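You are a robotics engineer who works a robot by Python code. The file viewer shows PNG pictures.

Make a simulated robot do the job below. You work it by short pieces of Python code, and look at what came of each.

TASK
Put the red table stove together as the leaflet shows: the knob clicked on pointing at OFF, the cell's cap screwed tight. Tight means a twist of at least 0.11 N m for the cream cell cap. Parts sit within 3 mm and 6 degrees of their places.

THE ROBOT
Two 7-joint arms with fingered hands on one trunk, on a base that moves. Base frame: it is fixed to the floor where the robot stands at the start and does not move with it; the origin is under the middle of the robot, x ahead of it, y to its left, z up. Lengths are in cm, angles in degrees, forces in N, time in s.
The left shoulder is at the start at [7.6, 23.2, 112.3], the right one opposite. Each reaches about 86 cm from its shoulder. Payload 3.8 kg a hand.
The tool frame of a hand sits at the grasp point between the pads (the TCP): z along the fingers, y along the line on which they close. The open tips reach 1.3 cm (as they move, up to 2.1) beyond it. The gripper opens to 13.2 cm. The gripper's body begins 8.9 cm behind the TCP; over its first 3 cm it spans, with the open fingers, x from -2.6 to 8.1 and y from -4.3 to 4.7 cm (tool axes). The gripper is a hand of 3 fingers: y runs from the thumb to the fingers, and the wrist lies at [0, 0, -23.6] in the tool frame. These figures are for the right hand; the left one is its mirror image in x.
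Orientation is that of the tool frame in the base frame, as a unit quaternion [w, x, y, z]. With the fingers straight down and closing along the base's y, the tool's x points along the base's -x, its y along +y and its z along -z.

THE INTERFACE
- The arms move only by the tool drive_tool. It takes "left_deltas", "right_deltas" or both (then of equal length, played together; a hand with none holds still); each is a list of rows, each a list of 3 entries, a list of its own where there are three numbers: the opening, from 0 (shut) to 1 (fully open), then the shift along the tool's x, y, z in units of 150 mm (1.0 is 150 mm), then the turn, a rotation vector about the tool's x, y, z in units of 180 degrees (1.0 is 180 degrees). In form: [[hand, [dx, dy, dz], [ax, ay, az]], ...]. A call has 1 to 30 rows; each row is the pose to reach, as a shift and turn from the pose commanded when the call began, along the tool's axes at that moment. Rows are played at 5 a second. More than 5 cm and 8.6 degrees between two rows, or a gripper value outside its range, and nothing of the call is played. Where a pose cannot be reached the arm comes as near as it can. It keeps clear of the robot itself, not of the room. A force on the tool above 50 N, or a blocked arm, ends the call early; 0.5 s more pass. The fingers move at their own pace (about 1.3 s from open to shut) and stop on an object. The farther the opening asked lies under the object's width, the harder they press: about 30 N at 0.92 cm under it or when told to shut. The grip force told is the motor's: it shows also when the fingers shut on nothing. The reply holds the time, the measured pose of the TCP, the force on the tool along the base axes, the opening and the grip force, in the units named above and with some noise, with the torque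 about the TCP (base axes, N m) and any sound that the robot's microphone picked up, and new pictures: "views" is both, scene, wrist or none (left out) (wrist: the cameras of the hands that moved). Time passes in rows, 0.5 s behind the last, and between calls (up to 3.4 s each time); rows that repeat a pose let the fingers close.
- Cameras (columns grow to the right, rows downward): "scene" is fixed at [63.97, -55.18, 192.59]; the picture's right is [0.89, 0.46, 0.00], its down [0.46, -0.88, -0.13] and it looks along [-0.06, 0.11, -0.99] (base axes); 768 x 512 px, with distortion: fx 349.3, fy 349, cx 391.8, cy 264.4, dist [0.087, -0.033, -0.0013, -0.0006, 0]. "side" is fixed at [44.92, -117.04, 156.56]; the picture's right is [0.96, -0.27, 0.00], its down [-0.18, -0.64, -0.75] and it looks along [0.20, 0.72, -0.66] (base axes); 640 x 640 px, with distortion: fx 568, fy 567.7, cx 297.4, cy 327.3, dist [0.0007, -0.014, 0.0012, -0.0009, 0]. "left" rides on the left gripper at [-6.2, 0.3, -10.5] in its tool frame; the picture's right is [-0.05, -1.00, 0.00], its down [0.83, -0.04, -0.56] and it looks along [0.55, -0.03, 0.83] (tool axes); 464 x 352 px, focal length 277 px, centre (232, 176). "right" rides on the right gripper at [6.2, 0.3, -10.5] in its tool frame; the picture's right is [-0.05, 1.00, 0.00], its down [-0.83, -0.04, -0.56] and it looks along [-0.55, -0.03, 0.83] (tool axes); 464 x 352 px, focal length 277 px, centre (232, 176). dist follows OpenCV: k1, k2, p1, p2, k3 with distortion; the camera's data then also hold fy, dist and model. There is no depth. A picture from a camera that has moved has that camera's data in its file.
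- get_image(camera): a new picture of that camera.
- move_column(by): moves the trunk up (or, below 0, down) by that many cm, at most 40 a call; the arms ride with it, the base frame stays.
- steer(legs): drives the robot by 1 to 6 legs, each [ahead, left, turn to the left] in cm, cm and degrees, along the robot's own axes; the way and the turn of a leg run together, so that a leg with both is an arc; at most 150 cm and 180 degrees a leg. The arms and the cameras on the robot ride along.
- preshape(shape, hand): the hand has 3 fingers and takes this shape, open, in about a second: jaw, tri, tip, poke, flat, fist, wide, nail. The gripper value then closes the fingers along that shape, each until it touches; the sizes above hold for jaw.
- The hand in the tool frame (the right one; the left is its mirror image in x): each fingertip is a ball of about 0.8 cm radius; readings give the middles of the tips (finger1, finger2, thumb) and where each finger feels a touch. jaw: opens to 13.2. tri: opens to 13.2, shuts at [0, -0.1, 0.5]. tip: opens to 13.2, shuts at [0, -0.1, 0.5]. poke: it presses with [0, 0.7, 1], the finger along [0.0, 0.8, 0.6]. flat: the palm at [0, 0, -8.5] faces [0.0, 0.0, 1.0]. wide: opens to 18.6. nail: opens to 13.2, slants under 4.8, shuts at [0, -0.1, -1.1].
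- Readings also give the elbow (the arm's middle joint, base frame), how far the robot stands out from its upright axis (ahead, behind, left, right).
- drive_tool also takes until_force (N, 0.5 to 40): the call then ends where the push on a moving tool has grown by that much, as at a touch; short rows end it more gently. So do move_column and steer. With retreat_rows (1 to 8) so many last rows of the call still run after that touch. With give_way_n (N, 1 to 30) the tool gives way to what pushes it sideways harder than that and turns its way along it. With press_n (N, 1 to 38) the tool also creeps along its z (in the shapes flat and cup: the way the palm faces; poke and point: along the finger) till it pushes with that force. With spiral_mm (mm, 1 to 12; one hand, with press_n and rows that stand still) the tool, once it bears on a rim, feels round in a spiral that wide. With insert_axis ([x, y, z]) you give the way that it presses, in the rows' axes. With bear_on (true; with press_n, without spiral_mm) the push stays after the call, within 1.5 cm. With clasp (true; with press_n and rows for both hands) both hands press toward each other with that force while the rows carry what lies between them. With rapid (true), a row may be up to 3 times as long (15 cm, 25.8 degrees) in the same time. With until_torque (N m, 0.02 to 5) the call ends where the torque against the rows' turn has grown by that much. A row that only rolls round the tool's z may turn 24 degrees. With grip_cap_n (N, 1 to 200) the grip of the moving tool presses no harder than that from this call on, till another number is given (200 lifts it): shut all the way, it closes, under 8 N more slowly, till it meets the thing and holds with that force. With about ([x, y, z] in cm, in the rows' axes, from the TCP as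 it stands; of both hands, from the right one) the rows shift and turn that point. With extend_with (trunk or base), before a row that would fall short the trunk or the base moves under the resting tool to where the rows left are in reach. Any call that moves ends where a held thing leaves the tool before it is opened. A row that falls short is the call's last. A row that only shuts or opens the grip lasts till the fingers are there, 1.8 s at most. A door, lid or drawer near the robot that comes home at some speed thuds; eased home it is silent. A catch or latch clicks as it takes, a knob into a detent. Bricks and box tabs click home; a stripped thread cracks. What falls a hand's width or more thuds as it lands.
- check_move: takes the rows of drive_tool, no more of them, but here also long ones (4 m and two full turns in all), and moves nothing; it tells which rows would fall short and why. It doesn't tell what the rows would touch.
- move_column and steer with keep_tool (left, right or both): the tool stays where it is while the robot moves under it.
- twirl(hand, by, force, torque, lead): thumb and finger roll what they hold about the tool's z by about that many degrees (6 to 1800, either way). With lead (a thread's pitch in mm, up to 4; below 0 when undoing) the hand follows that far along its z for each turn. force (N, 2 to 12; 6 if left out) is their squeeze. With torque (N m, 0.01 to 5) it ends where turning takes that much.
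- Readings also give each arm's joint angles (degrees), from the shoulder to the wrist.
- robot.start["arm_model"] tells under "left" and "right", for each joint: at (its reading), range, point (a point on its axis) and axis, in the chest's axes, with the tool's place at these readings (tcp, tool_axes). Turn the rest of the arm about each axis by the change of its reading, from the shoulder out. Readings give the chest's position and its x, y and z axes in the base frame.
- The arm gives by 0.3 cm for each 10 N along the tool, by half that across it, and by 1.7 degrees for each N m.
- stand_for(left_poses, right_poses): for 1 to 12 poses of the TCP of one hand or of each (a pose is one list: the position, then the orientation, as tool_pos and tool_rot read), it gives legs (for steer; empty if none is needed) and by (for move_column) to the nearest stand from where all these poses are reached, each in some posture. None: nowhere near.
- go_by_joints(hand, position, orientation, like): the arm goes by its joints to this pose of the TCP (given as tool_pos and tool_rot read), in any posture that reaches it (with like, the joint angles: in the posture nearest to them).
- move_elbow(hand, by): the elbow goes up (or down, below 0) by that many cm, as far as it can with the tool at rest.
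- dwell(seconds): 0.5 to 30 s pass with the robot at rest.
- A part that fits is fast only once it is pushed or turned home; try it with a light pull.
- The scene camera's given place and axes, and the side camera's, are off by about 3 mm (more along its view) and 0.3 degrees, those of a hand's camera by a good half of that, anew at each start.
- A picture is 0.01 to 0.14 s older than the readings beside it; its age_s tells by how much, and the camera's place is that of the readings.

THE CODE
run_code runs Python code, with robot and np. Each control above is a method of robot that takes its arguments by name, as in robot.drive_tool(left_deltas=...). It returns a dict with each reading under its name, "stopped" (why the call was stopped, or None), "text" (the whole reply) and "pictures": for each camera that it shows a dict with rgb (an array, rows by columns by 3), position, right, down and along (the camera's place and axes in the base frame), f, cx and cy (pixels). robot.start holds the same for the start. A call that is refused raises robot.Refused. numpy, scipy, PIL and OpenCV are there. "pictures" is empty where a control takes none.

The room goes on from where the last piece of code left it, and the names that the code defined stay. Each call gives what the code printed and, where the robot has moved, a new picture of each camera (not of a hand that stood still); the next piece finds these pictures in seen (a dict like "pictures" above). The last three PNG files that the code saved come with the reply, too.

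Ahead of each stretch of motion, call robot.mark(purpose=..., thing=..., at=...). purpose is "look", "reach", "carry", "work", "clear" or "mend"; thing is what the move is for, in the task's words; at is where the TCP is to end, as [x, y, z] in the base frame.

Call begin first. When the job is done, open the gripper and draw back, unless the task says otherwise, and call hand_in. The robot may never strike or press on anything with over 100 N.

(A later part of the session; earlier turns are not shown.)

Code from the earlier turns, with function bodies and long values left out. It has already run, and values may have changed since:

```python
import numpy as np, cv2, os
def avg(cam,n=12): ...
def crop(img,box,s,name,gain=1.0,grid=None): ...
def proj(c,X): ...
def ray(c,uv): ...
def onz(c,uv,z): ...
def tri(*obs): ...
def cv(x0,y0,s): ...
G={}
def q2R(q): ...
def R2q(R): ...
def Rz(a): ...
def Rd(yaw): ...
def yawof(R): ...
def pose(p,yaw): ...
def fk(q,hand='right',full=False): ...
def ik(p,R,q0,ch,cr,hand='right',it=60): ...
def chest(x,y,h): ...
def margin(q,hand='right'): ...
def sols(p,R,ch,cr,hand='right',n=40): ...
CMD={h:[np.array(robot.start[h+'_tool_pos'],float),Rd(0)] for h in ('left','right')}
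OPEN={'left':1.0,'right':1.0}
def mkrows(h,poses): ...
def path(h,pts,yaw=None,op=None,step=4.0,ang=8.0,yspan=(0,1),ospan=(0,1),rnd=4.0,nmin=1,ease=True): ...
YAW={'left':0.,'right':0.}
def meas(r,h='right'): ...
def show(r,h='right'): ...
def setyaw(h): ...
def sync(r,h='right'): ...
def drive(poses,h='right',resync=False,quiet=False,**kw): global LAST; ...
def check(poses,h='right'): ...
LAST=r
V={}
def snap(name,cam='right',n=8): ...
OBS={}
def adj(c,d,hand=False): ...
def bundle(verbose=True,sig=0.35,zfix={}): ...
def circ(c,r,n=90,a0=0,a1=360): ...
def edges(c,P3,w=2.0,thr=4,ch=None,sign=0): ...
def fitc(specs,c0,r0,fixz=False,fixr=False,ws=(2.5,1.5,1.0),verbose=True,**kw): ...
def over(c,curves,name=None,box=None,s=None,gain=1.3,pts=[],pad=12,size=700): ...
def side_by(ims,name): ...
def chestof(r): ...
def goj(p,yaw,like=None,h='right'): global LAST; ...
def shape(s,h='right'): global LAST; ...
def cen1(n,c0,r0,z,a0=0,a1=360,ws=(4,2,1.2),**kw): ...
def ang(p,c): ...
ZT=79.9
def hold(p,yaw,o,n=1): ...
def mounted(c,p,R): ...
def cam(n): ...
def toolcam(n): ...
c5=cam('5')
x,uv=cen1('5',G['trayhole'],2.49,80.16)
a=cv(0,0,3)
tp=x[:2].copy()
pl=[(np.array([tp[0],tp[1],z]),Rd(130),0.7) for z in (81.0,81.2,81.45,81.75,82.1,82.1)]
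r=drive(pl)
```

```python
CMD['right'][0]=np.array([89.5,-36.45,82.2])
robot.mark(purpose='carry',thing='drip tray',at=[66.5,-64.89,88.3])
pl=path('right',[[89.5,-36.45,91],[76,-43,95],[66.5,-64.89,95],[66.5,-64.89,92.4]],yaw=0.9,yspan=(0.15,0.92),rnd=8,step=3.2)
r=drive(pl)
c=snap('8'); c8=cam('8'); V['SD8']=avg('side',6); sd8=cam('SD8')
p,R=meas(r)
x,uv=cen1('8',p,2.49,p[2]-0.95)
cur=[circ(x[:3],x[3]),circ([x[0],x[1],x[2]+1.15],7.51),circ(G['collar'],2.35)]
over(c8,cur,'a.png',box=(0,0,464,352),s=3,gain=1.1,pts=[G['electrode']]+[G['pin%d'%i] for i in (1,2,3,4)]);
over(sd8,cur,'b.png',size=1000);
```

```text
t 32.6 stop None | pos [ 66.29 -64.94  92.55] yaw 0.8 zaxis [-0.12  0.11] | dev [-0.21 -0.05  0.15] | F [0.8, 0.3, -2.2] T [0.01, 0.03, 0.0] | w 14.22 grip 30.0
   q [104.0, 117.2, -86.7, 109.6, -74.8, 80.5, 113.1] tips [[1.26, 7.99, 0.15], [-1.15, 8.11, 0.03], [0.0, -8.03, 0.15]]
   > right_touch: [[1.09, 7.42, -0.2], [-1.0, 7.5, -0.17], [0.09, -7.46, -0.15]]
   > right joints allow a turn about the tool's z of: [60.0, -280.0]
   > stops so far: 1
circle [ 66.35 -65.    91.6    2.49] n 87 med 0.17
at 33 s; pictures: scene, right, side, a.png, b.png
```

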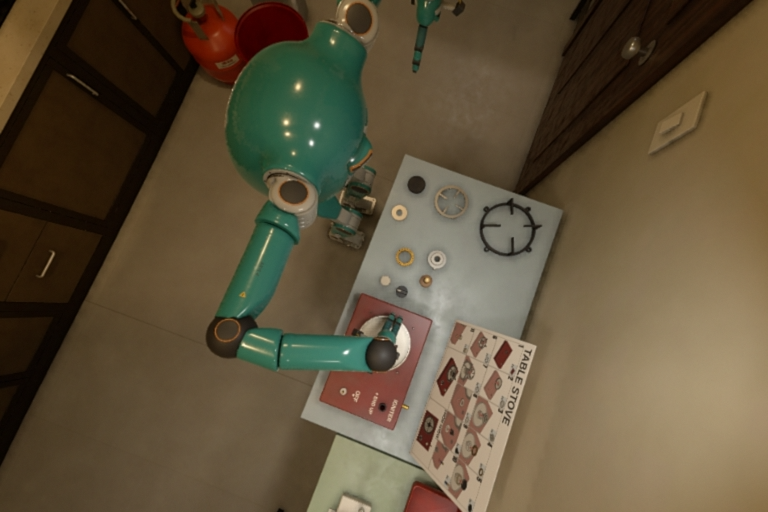

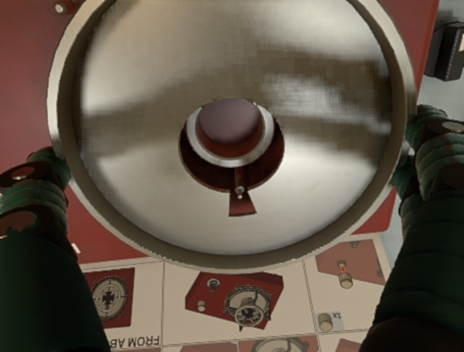

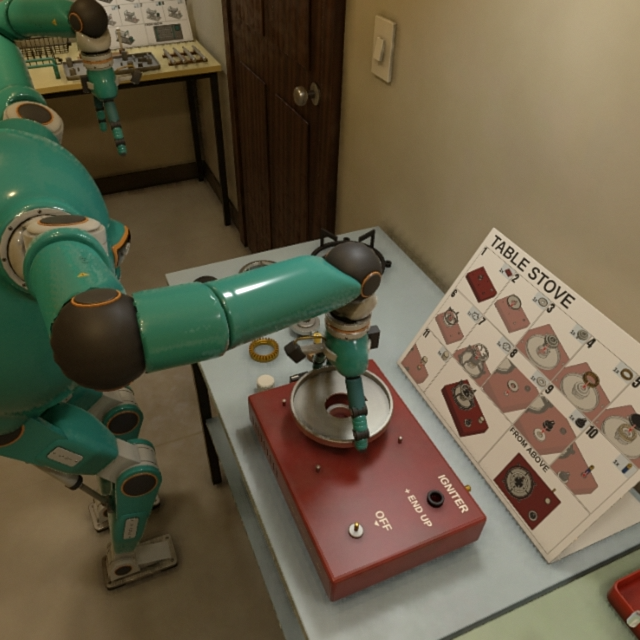

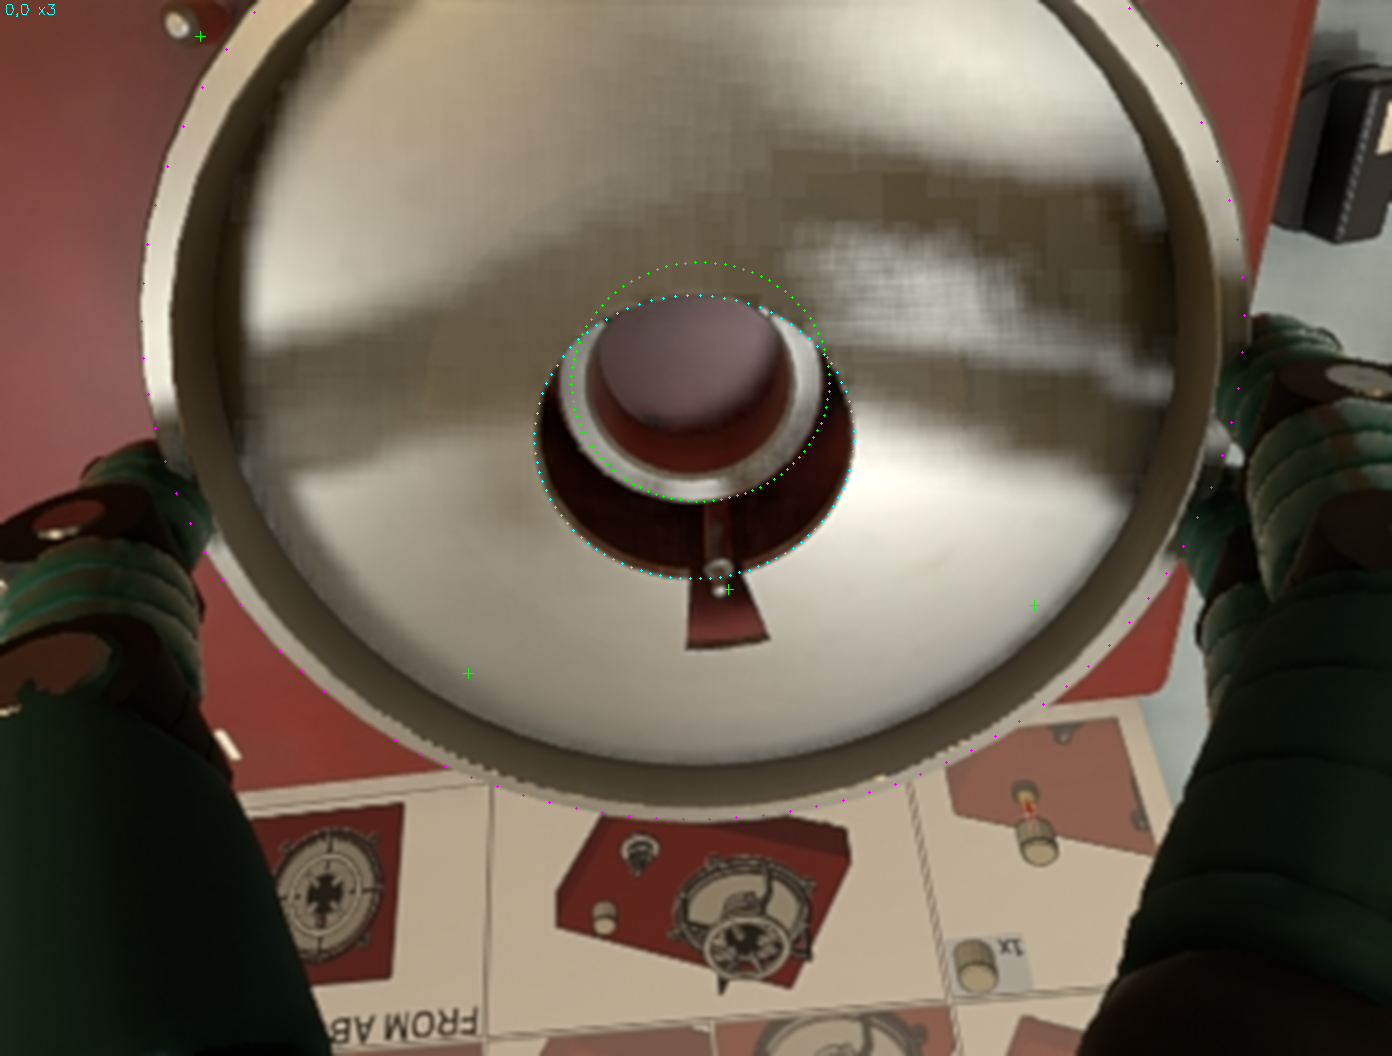

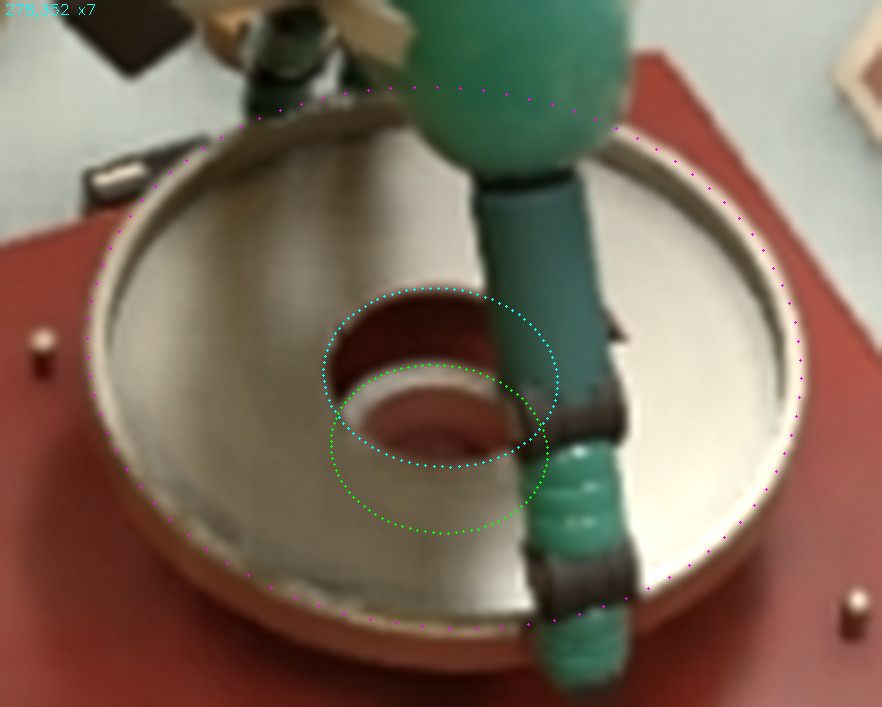

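```python
xo,uv1=cen1('8',G['collar']-[0,0.15,0],2.4,89.06,-85,95,ws=(2.5,1.5,1))
xi,uv2=cen1('8',G['collar']-[0,0.15,0],1.85,89.06,-95,100,ws=(2.5,1.5,1))
print(onz(c8,(720/3,591/3),90.35),G['electrode'],onz(c8,(176/3,24/3),88.42),G['pin4'])
OBS['collar']['8']=tuple((np.array(uv1)+uv2)/2); OBS['electrode']['8']=(720/3,591/3); OBS['pin4']['8']=(176/3,24/3)
PN,AN=0.1,0.1
bundle(zfix={'trayhole':(80.15,0.1)})
c8=cam('8'); sd8=cam('SD8')
xo,uv1=cen1('8',G['collar'],2.4,G['collar'][2],-85,95,ws=(2.5,1.5,1))
xi,uv2=cen1('8',G['collar'],1.85,G['collar'][2],-95,100,ws=(2.5,1.5,1))
x,uv=cen1('8',p,2.49,91.6)
xr=fitc([(c8,-60,60),(c8,100,130),(c8,230,260)],[x[0],x[1],92.75],7.51,fixr=True)
xs=fitc([(sd8,130,260),(sd8,-50,50)],[x[0],x[1],92.75],7.51,fixr=True)
a=cv(0,0,3); print(ang(onz(c8,a(686,650),91.6),x),ang(onz(c8,a(771,640),91.6),x))
```

```text
circle [ 66.48 -65.06  89.06   2.38] n 45 med 0.12
circle [ 66.45 -65.07  89.06   1.93] n 45 med 0.08
[ 70.11 -64.65  90.35] [ 70.08 -64.49  90.35] [ 60.46 -72.57  88.42] [ 60.64 -72.27  88.42]
blackcap [ 52.59 -15.58  81.07] {'SD': 0.1, 'SC': 0.2, '0': 0.1, '2': 0.1}
bezel [ 51.93 -26.46  80.42] {'SD': 0.2, 'SC': 0.3, '0': 0.0, '2': 0.4}
burner [ 69.69 -34.93  82.95] {'SD': 0.1, 'SC': 0.2, '0': 0.2, '1': 0.2, '2': 0.2}
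celltop [ 69.72 -42.58  85.4 ] {'SD': 0.5, 'SC': 0.2, '0': 0.2, '1': 0.4, '2': 0.1}
capcream [ 58.35 -48.5   82.43] {'SD': 0.0, 'SC': 0.2, '0': 0.2, '1': 0.2}
knobmark [ 63.51 -49.3   82.79] {'SD': 0.2, 'SC': 0.2, '0': 0.4, '1': 0.2}
trayhole [ 88.87 -36.13  80.16] {'SD': 0.1, 'SC': 0.4, '0': 0.3, '1': 0.4, '2': 0.2, '3': 0.0}
eyeA [ 76.57 -12.43  80.83] {'SD': 0.3, 'SC': 0.2, '0': 0.1, '2': 0.4}
eyeB [ 82.49 -24.28  80.76] {'SD': 0.1, 'SC': 0.2, '0': 0.5, '1': 0.4, '2': 0.3, '3': 0.1, '4': 0.1}
eyeC [ 94.44 -18.31  80.7 ] {'SD': 0.1, 'SC': 0.3, '2': 0.1}
eyeD [88.53 -6.44 80.81] {'SD': 0.2, 'SC': 0.0, '2': 0.2}
pin1 [ 59.07 -59.07  88.47] {'SD': 0.1, 'SC': 0.3, '1': 0.1}
pin2 [ 72.29 -57.54  88.46] {'SD': 0.2, 'SC': 0.2, '1': 0.2}
pin3 [ 73.81 -70.75  88.47] {'SD': 0.1, 'SC': 0.1, '1': 0.3}
pin4 [ 60.53 -72.3   88.53] {'SD': 0.2, 'SC': 0.2, '1': 0.2, '8': 0.1}
collar [ 66.44 -64.92  89.13] {'SD': 0.3, 'SC': 0.0, '1': 0.1, '8': 0.1}
electrode [ 70.01 -64.52  90.41] {'SD': 0.2, 'SC': 0.2, '1': 0.1, '8': 0.1}
stemtop [ 62.61 -82.33  89.  ] {'SD': 0.1, 'SC': 0.3}
boss [ 62.54 -82.51  87.84] {'SD': 0.1, 'SC': 0.2}
tube [ 74.48 -81.12  88.09] {'SD': 0.1, 'SC': 0.2}
{'SC': array([-0.06,  0.08, -0.03, -0.21,  0.05,  0.04]), 'SD': array([ 0.05, -0.01,  0.2 , -0.07, -0.02,  0.05]), 'H': array([ 0.01, -0.01,  0.02, -0.14,  0.13,  0.19])} {'0': array([-0.01,  0.05, -0.01, -0.05, -0.  ,  0.03]), '1': array([-0.04, -0.03, -0.14,  0.01, -0.02, -0.04]), '2': array([0.04, 0.02, 0.01, 0.  , 0.04, 0.06]), '3': array([ 0.04, -0.05,  0.04,  0.03,  0.01,  0.  ]), '4': array([-0.09,  0.03, -0.03, -0.02, -0.03,  0.01]), '8': array([ 0.07, -0.01,  0.13, -0.  ,  0.03, -0.01])}
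circle [ 66.46 -64.92  89.13   2.34] n 45 med 0.13
circle [ 66.43 -64.93  89.13   1.9 ] n 45 med 0.08
circle [ 66.35 -64.86  91.6    2.46] n 87 med 0.17
circle [ 66.46 -64.81  92.62   7.51] n 35 med 0.13
circle [ 66.53 -64.53  91.86   7.51] n 48 med 0.27
(-4.465040723055927, 4.080212475289161) (17.458182578409737, 4.082221658474108)
at 33 s; pictures: none, as the robot has not moved
```

```python
def line(p1,yaw=None,step=0.45,o=None):
    return path('right',[p1],yaw=yaw,op=o,step=step,ease=False)
def touch(p1,f=3,step=0.45,pre=None,**kw):
    """move along a line until the force grows; keeps the commanded orientation and the line"""
    p0,Rc=CMD['right']; p0=p0.copy(); Rc=Rc.copy(); y=YAW['right']
    pl=[]
    if pre is not None:
        pl=pre; p0=np.array(pre[-1][0]); Rc=pre[-1][1]; 
    p1=np.array(p1,float); n=int(np.ceil(np.linalg.norm(p1-p0)/step)); o=pl[-1][2] if pl else OPEN['right']
    pl=pl+[(p0+(p1-p0)*(i+1)/n,Rc,o) for i in range(n)]
    r=drive(pl,until_force=f,**kw)
    if r['stopped'] and 'lies on the row' in r['stopped']:
        pm,_=meas(r); d=(p1-p0)/np.linalg.norm(p1-p0)
        CMD['right']=[p0+d*((pm-p0)@d),Rc]; setyaw('right')
    return r
b=CMD['right'][0]+[0.02,-0.08,0]
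r=touch([b[0],b[1],87.9],4,pre=hold(b-[0,0,0.4],0.9,0.7))
c=snap('9')
```

```text
t 35.4 stop stopped in row 11 (right hand): the force on the tool changed by as much as was asked; the commanded pose now lies on the row's line, as far along as the tool got | pos [ 66.4  -64.92  88.64] yaw 0.8 zaxis [ 0.   -0.11] | dev [-0.12  0.05  0.74] | F [-0.2, 0.1, 1.0] T [-0.11, 0.0, -0.04] | w 14.31 grip 30.1
   q [99.8, 115.8, -89.2, 110.5, -76.9, 73.6, 113.8] tips [[1.19, 7.81, 0.29], [-1.18, 8.01, 0.15], [0.0, -8.03, 0.15]]
   > right_touch: [[1.08, 7.38, -0.22], [-1.0, 7.41, -0.2], [0.12, -7.47, -0.24]]
   > right joints allow a turn about the tool's z of: [50.0, -280.0]
   > stops so far: 1
   > stopped in row 11 (right hand): the force on the tool changed by as much as was asked; the commanded pose now lies on the row's line, as far along as the tool got
at 35 s; pictures: scene, right, side
```

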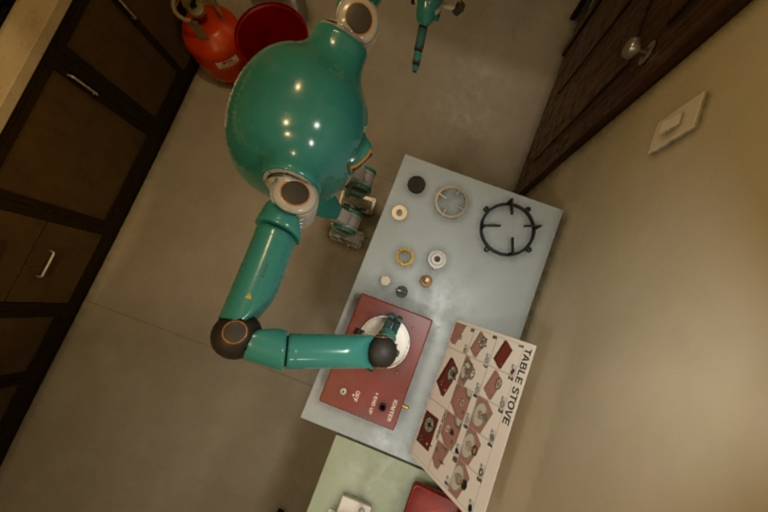

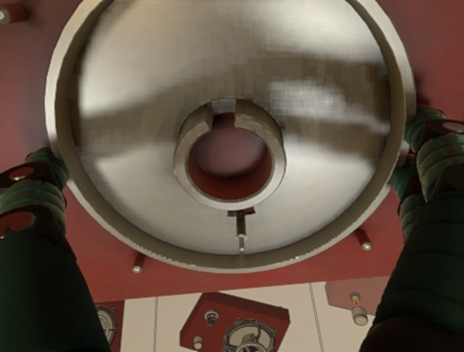

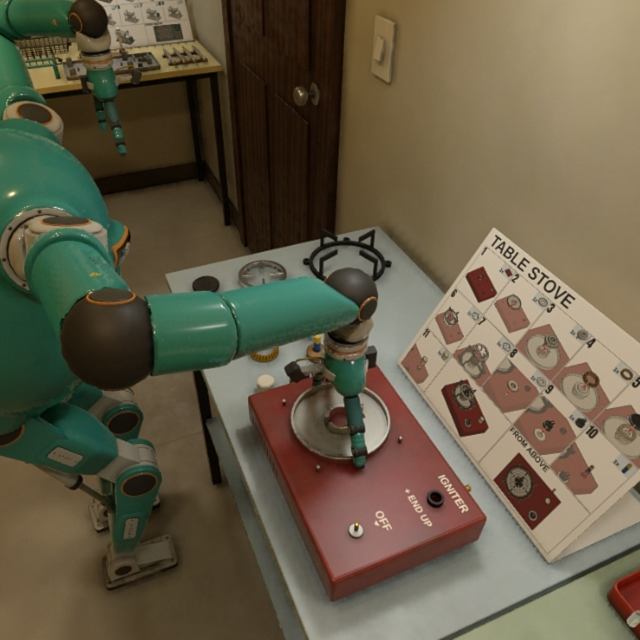

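```python
c9=cam('9'); a=cv(0,0,1)
OBS['pin3']['9']=(136.5,270); OBS['pin2']['9']=(367.5,246.5)
im=over(c9,[circ(G['collar'],2.35),circ(G['collar'],1.9)],'a.png',box=(110,70,390,290),s=5,gain=1.5,pts=[G['electrode'],G['pin2'],G['pin3']])
c0,c1,c2,sc,sd=[cam(n) for n in ('0','1','2','SC','SD')]
B=G['burner']
bh=fitc([(c,0,360) for c in (c1,c2)],B,0.95,ws=(1.5,1,1))
bb=fitc([(c,0,360) for c in (c1,c2,sd)],B,1.9,ws=(1.5,1,1))
bf=fitc([(c1,-40,100),(c2,100,250),(sd,10,150),(sc,0,250)],B-[0,0,0.5],2.9,ws=(2,1,1))
cur=[circ(bh[:3],bh[3]),circ(bb[:3],bb[3]),circ(bf[:3],bf[3]),circ(bf[:3]-[0,0,0.7],bf[3]),circ([bf[0],bf[1],ZT],1.8)]
side_by([over(c,cur,gain=1.4,size=520,pad=8) for c in (c1,c2,sd)],'b.png')
side_by([over(c,[],box=bx,gain=1.4,size=520) for c,bx in ((c1,(300,150,360,210)),(c2,(330,148,402,220)),(sd,(280,302,330,352)))],'c.png')
```

```text
circle [ 69.71 -34.91  82.95   0.97] n 180 med 0.12
circle [ 69.68 -34.92  82.91   1.85] n 179 med 0.21
circle [ 69.71 -34.95  82.36   2.88] n 169 med 0.12
at 35 s; pictures: a.png, b.png, c.png
```

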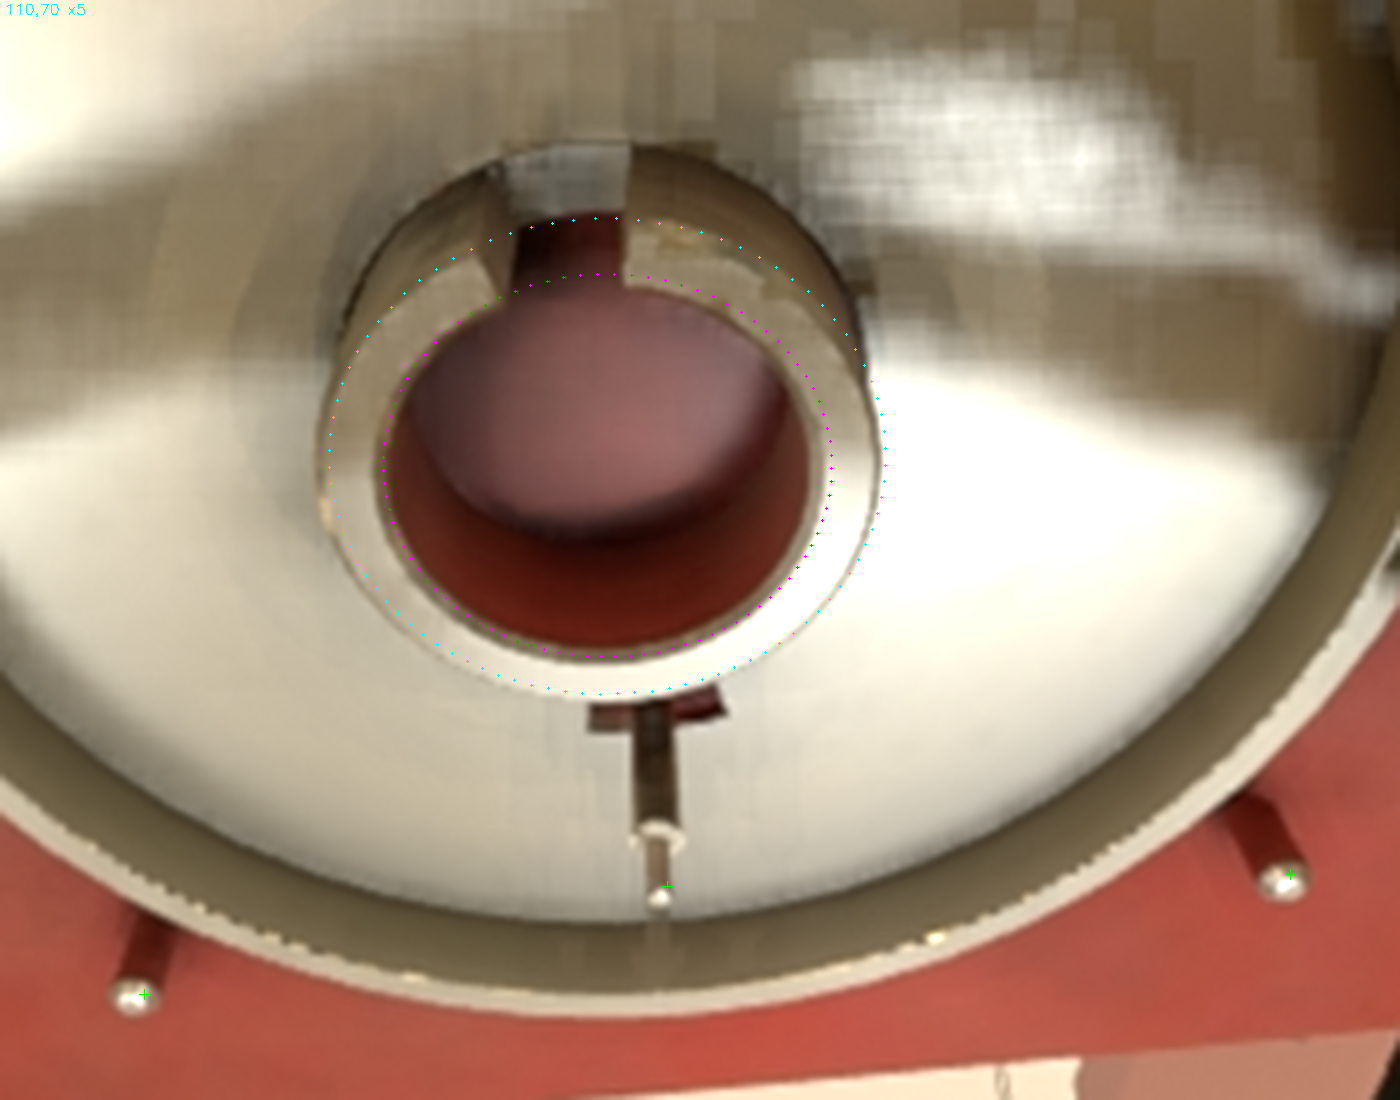

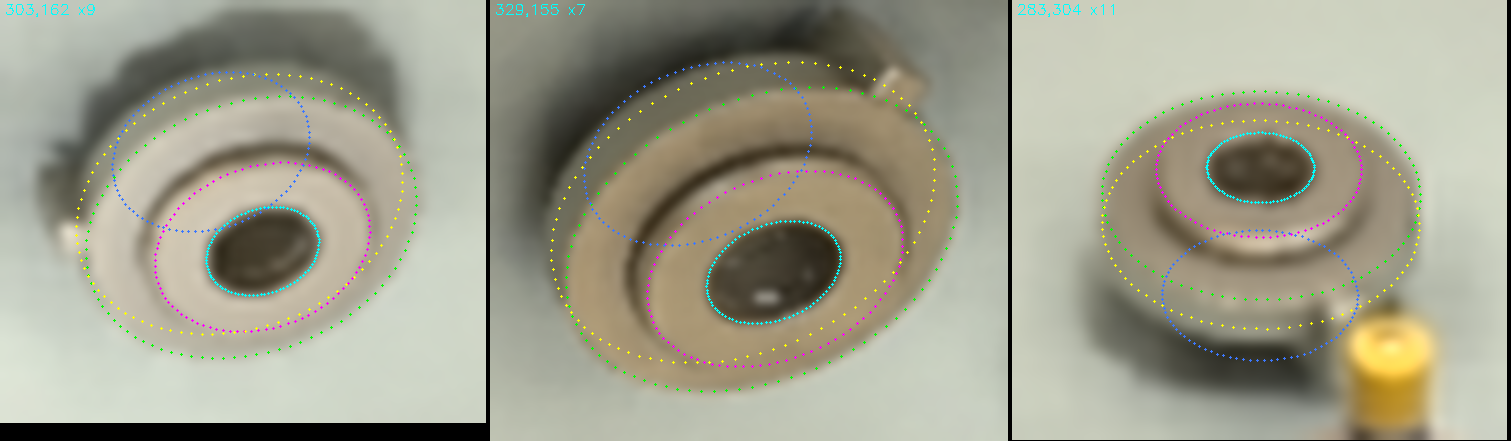

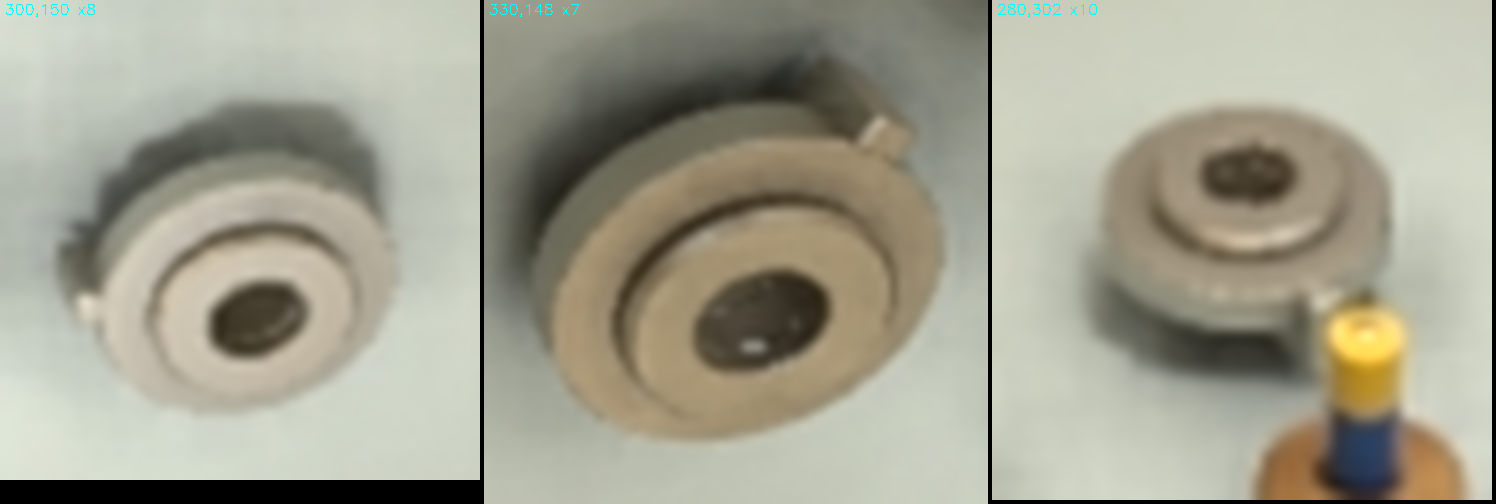

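```python
OBS['electrode']['9']=(110+659/5,70+898/5); OBS['pin3']['9']=(110+134/5,70+997/5); OBS['pin2']['9']=(110+1283/5,70+881/5)
xo,uv1=cen1('9',G['collar']-[0,0.06,0],2.37,G['collar'][2],-110,110,ws=(2.5,1.5,1)); OBS['collar']['9']=uv1
bundle(False,zfix={'trayhole':(80.15,0.1)}); print(G['collar'],G['burner'])
c9=cam('9'); a=cv(110,70,5); zc=G['collar'][2]
print('slot',[ang(onz(c9,a(*q),zc),G['collar']) for q in ((622,290),(627,228),(500,305),(477,255))])
lug,e=tri((cam('2'),(387.7,167.6)),(cam('1'),(311.3,188.4))); print(lug,e,ang(lug,G['burner']))
WMAX=18.5
def tipz(y): return 1.3-(7.2-np.sqrt(7.2**2-(y-4.1)**2))
p0=CMD['right'][0].copy(); B=G['burner']
robot.mark(purpose='clear',thing='drip tray',at=[float(p0[0]),float(p0[1]),95])
r=drive(hold(p0,0.9,0.9,1),quiet=True)
robot.mark(purpose='reach',thing='burner base',at=[float(B[0]),float(B[1]),83.2])
pl=path('right',[[p0[0],p0[1],96],[B[0],B[1],96],[B[0],B[1],87]],yaw=100,op=8.5/WMAX,yspan=(0.2,0.9),ospan=(0.25,0.8),rnd=7,step=3.5)
r=drive(pl)
c=snap('10')
```

```text
circle [ 66.46 -65.    89.13   2.4 ] n 49 med 0.14
{'SC': array([-0.06,  0.08, -0.04, -0.21,  0.04,  0.06]), 'SD': array([ 0.03, -0.01,  0.17, -0.08, -0.01,  0.06]), 'H': array([ 0.03, -0.03,  0.02, -0.15,  0.11,  0.18])} {'0': array([-0.02,  0.05, -0.01, -0.06, -0.01,  0.04]), '1': array([-0.06, -0.03, -0.15,  0.01, -0.03, -0.03]), '2': array([0.04, 0.01, 0.  , 0.01, 0.04, 0.07]), '3': array([ 0.04, -0.05,  0.03,  0.03,  0.01,  0.  ]), '4': array([-0.1 ,  0.04, -0.03, -0.02, -0.03,  0.01]), '8': array([ 0.05,  0.  ,  0.09, -0.01,  0.03, -0.01]), '9': array([ 0.05, -0.03,  0.04,  0.01,  0.02, -0.02])}
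[ 66.43 -64.94  89.12] [ 69.69 -34.94  82.95]
slot [(171.71257136784362, 1.8097286871144758), (172.16879361655543, 2.315449605128789), (-157.81670246885443, 1.8376987295984175), (-158.52013601756488, 2.2802684476186488)]
[ 70.27 -37.99  82.21] [0.01, 0.01] (-79.18975882080082, 3.105150528292513)
t 40.7 stop None | pos [ 69.73 -34.7   87.07] yaw 99.7 zaxis [-0.32 -0.03] | dev [0.04 0.24 0.07] | F [0.4, 0.0, 0.3] T [-0.02, 0.01, 0.01] | w 8.29 grip 0.1
   q [103.5, 73.0, -78.2, 113.7, -85.8, 81.8, 63.6] tips [[1.23, 5.01, 0.45], [-1.16, 5.03, 0.52], [0.05, -5.17, 0.36]]
   > right joints allow a turn about the tool's z of: [110.0, -230.0]
   > stops so far: 1
at 41 s; pictures: scene, right, side
```

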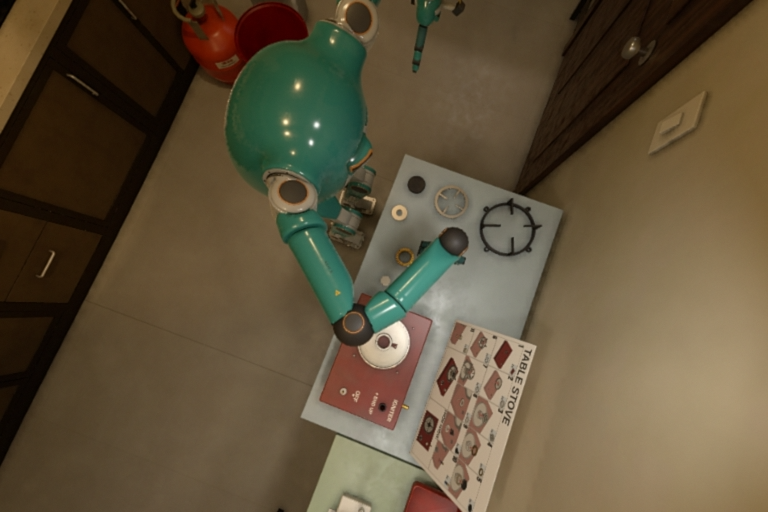

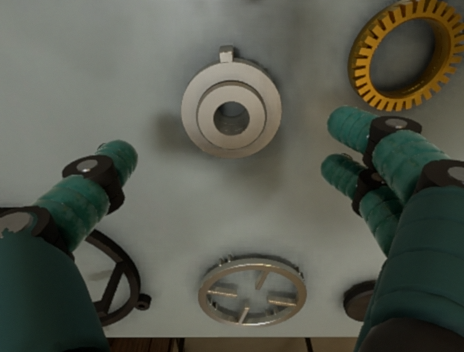

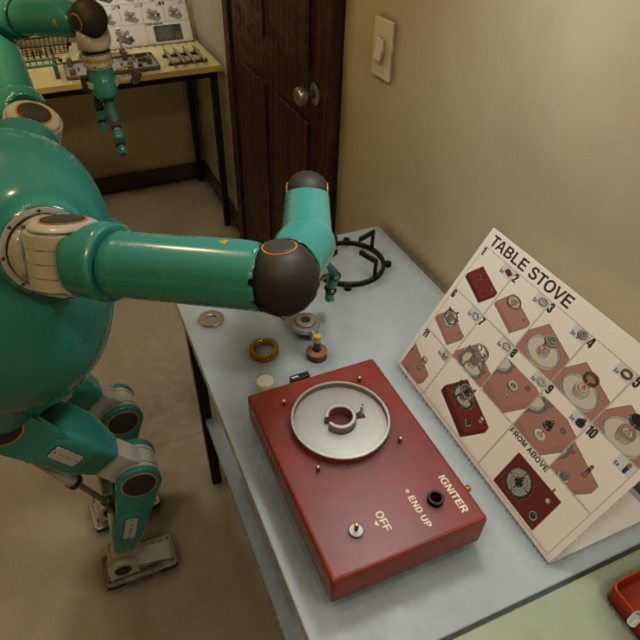

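```python
x1,uv=cen1('10',G['burner'],0.97,82.95,ws=(3,1.5,1)); OBS['burner']['10']=uv; OBS['eyeA']['10']=(144.5,302.5)
x2,uv=cen1('10',x1,2.88,82.36,-40,220,ws=(2,1.5,1))
c10=cam('10')
over(c10,[circ(x1[:3],x1[3]),circ(x2[:3],x2[3])],'a.png',box=(160,30,310,170),s=8,gain=1.5,pts=[lug]);
crop(V['10']['f32'],(335,0,464,125),8,'b.png',1.6,10); crop(V['10']['f32'],(120,240,390,340),5,'c.png',1.7,10);
```

```text
circle [ 69.71 -34.92  82.95   1.01] n 90 med 0.13
circle [ 69.71 -34.92  82.36   2.88] n 63 med 0.12
at 41 s; pictures: a.png, b.png, c.png
```

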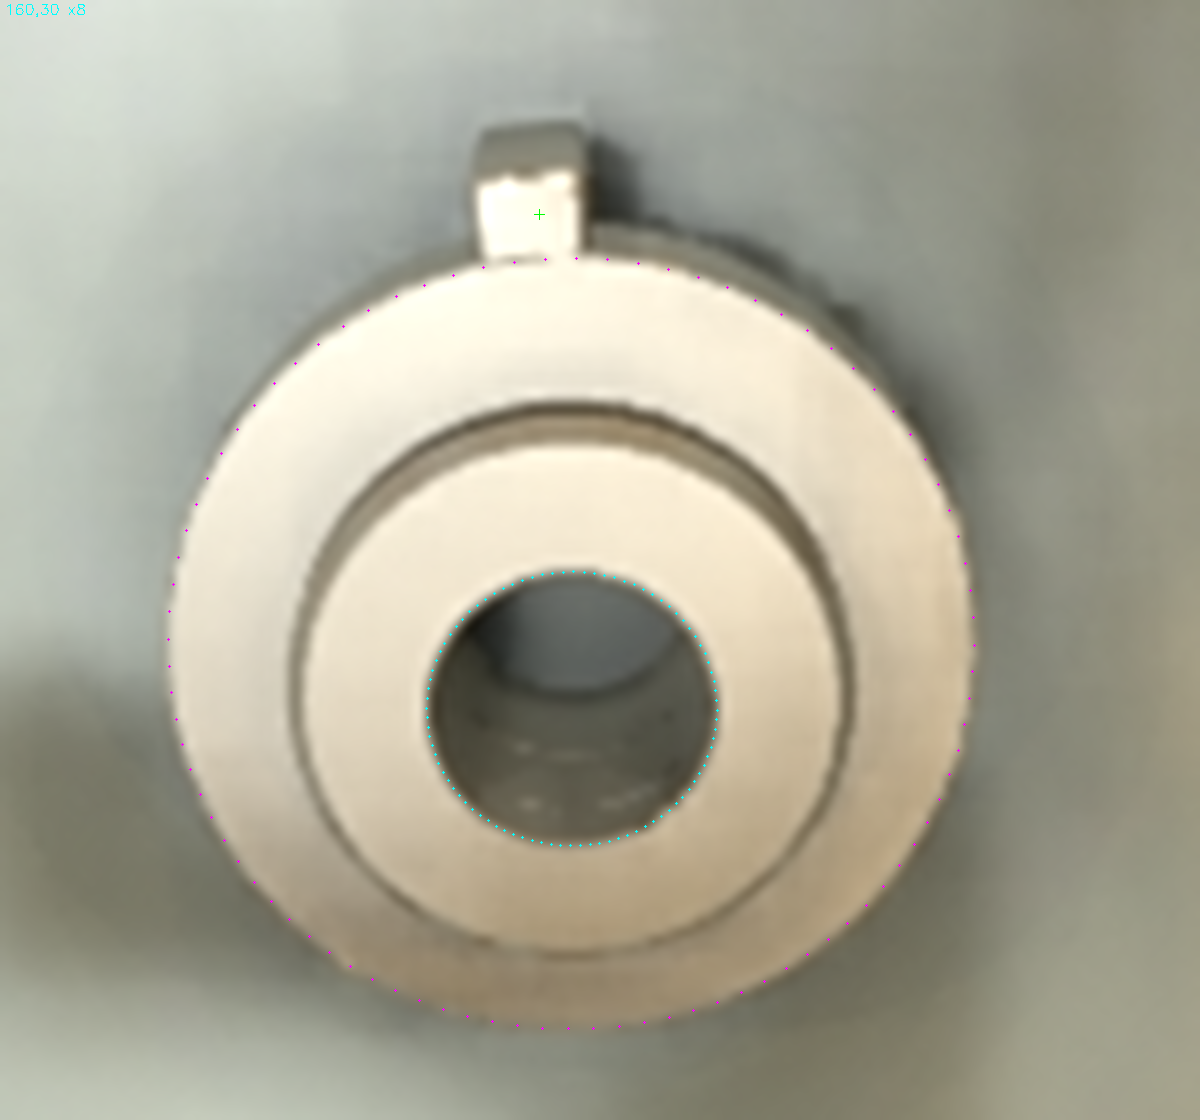

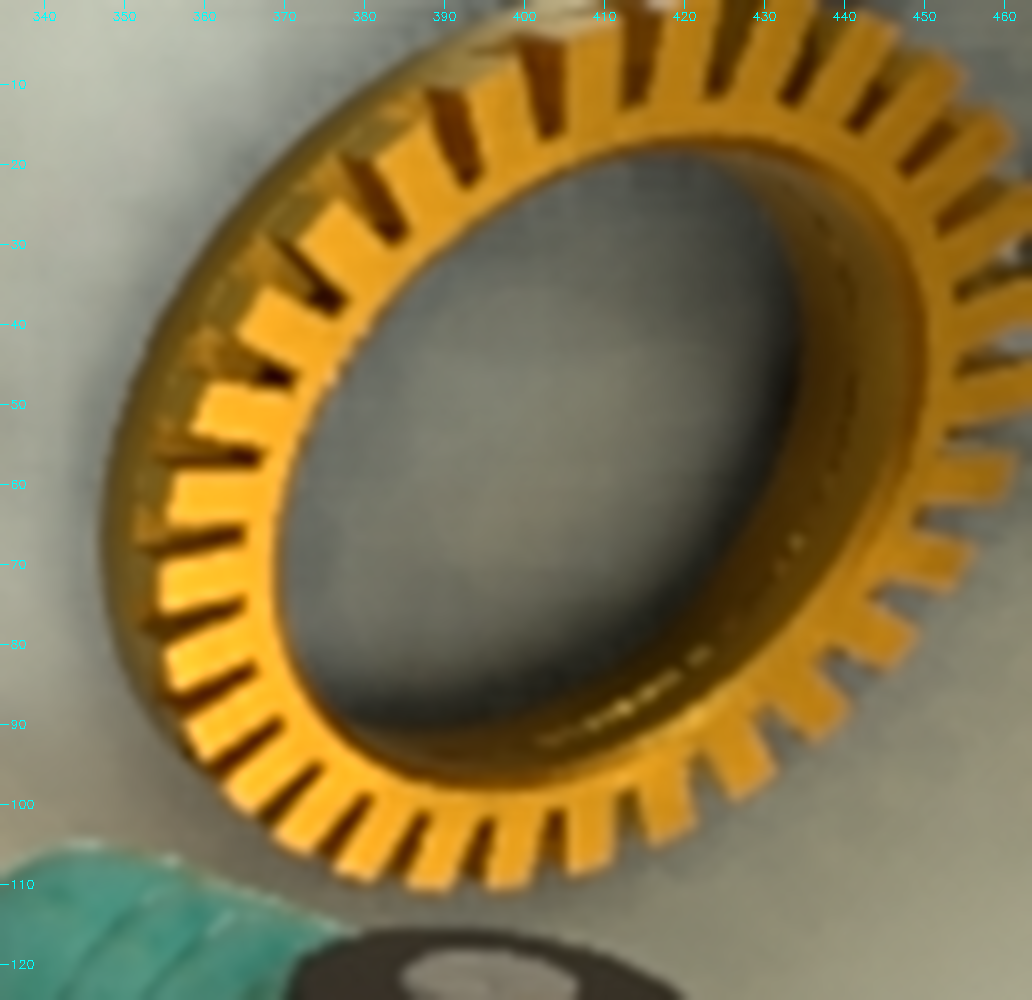

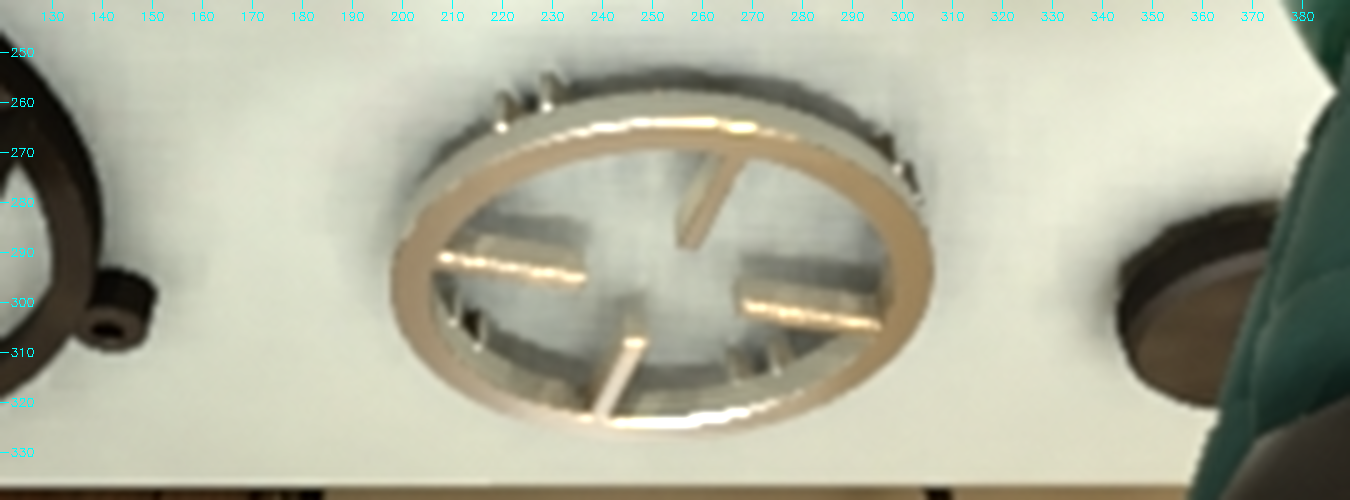

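```python
def blend(g=0.7):
    p,R=meas(LAST); CMD['right'][0]=CMD['right'][0]+g*(p-CMD['right'][0])
blend()
print(ang(onz(c10,(160+529/8,30+200/8),82.21),x1))
B=np.array([69.71,-34.92,82.5])
pl=path('right',[B],yaw=101.5,op=7.4/WMAX,step=1.6)
r=drive(pl+hold(B,101.5,4.0/WMAX,3),grip_cap_n=20)
c=snap('11')
```

```text
(-78.57263344241137, 3.2150419108312915)
t 43.0 stop None | pos [ 69.48 -35.11  82.54] yaw 101.1 zaxis [-0.16 -0.02] | dev [-0.23 -0.19  0.04] | F [0.1, 0.1, 0.4] T [0.01, 0.0, -0.02] | w 4.95 grip 19.6
   q [100.0, 71.6, -81.5, 113.4, -90.4, 77.0, 62.7] tips [[1.21, 3.28, 0.57], [-1.19, 3.34, 0.5], [-0.03, -3.4, 0.42]]
   > right_touch: [[0.83, 2.77, 0.47], [-1.02, 2.83, 0.5], [-0.01, -2.71, 0.43]]
   > right joints allow a turn about the tool's z of: [110.0, -230.0]
   > stops so far: 1
at 43 s; pictures: scene, right, side
```

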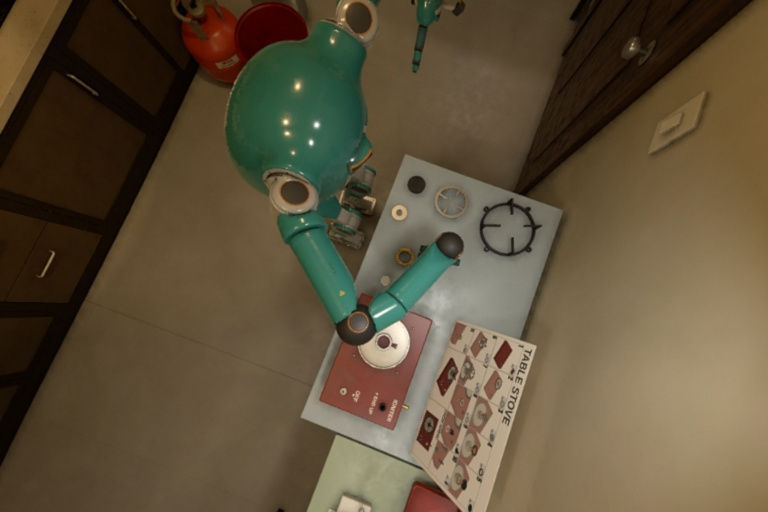

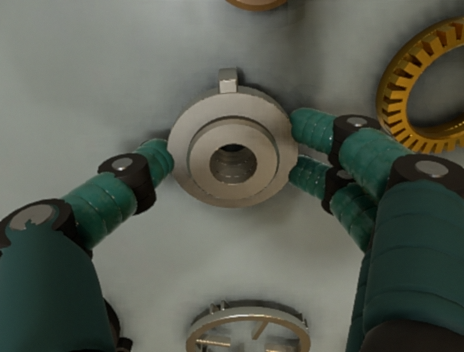

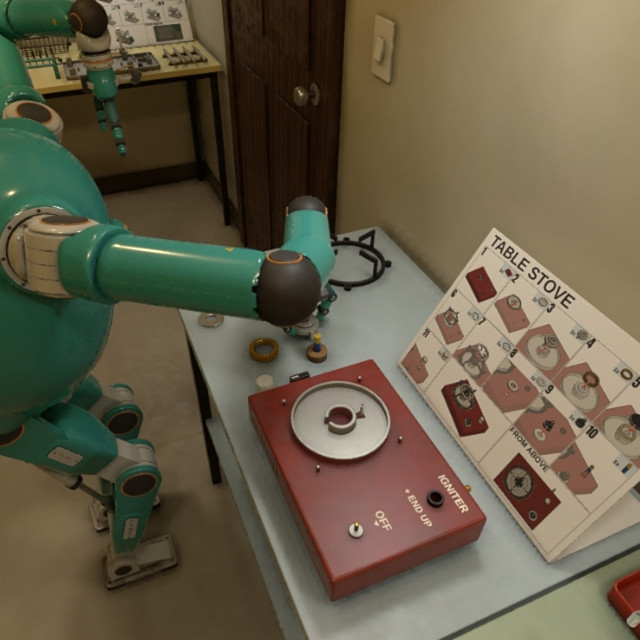

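```python
blend(0.6)
C=G['collar'].copy(); p0=CMD['right'][0].copy()
robot.mark(purpose='carry',thing='burner base',at=[float(C[0]),float(C[1]),90.2])
pl=path('right',[[p0[0],p0[1],96],[C[0],C[1],96],[C[0],C[1],92.5]],yaw=6.8,yspan=(0.15,0.85),rnd=7,step=3.2)
r=drive(pl+pl[-1:])
c=snap('12'); V['SD12']=avg('side',6)
def inhand(n,r0,dz,a0=0,a1=360,xy=(0,0),ws=(4,2,1.2),**kw):
    c=toolcam(n); return fitc([(c,a0,a1)],[xy[0],xy[1],dz],r0,ws=ws,**kw)
for n in ('11','12'):
    inhand(n,1.01,0.41,fixr=True); inhand(n,2.88,-0.18,fixr=True)
c12=cam('12')
over(c12,[circ(C,2.38),circ(C,1.9)],'a.png',box=(0,0,464,352),s=3,gain=1.3,pts=[G['electrode']]+[G['pin%d'%i] for i in (1,2,3,4)]);
```

```text
t 46.9 stop None | pos [ 66.28 -65.13  92.28] yaw 6.8 zaxis [ 0.01 -0.11] | dev [-0.15 -0.19 -0.22] | F [1.1, 0.9, 0.2] T [0.0, -0.05, 0.01] | w 4.94 grip 19.7
   q [99.3, 117.8, -81.7, 109.7, -74.1, 80.2, 106.7] tips [[1.21, 3.28, 0.57], [-1.19, 3.34, 0.5], [-0.03, -3.4, 0.42]]
   > right_touch: [[0.96, 2.83, 0.45], [-1.02, 2.81, 0.4], [0.04, -2.66, 0.38]]
   > right joints allow a turn about the tool's z of: [60.0, -280.0]
   > stops so far: 1
circle [-0.01  0.09  0.42  1.01] n 90 med 0.19
circle [-0.03  0.06 -0.12  2.88] n 77 med 0.22
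circle [-0.02  0.08  0.45  1.01] n 90 med 0.08
circle [-0.02  0.05 -0.12  2.88] n 76 med 0.25
at 47 s; pictures: scene, right, side, a.png
```

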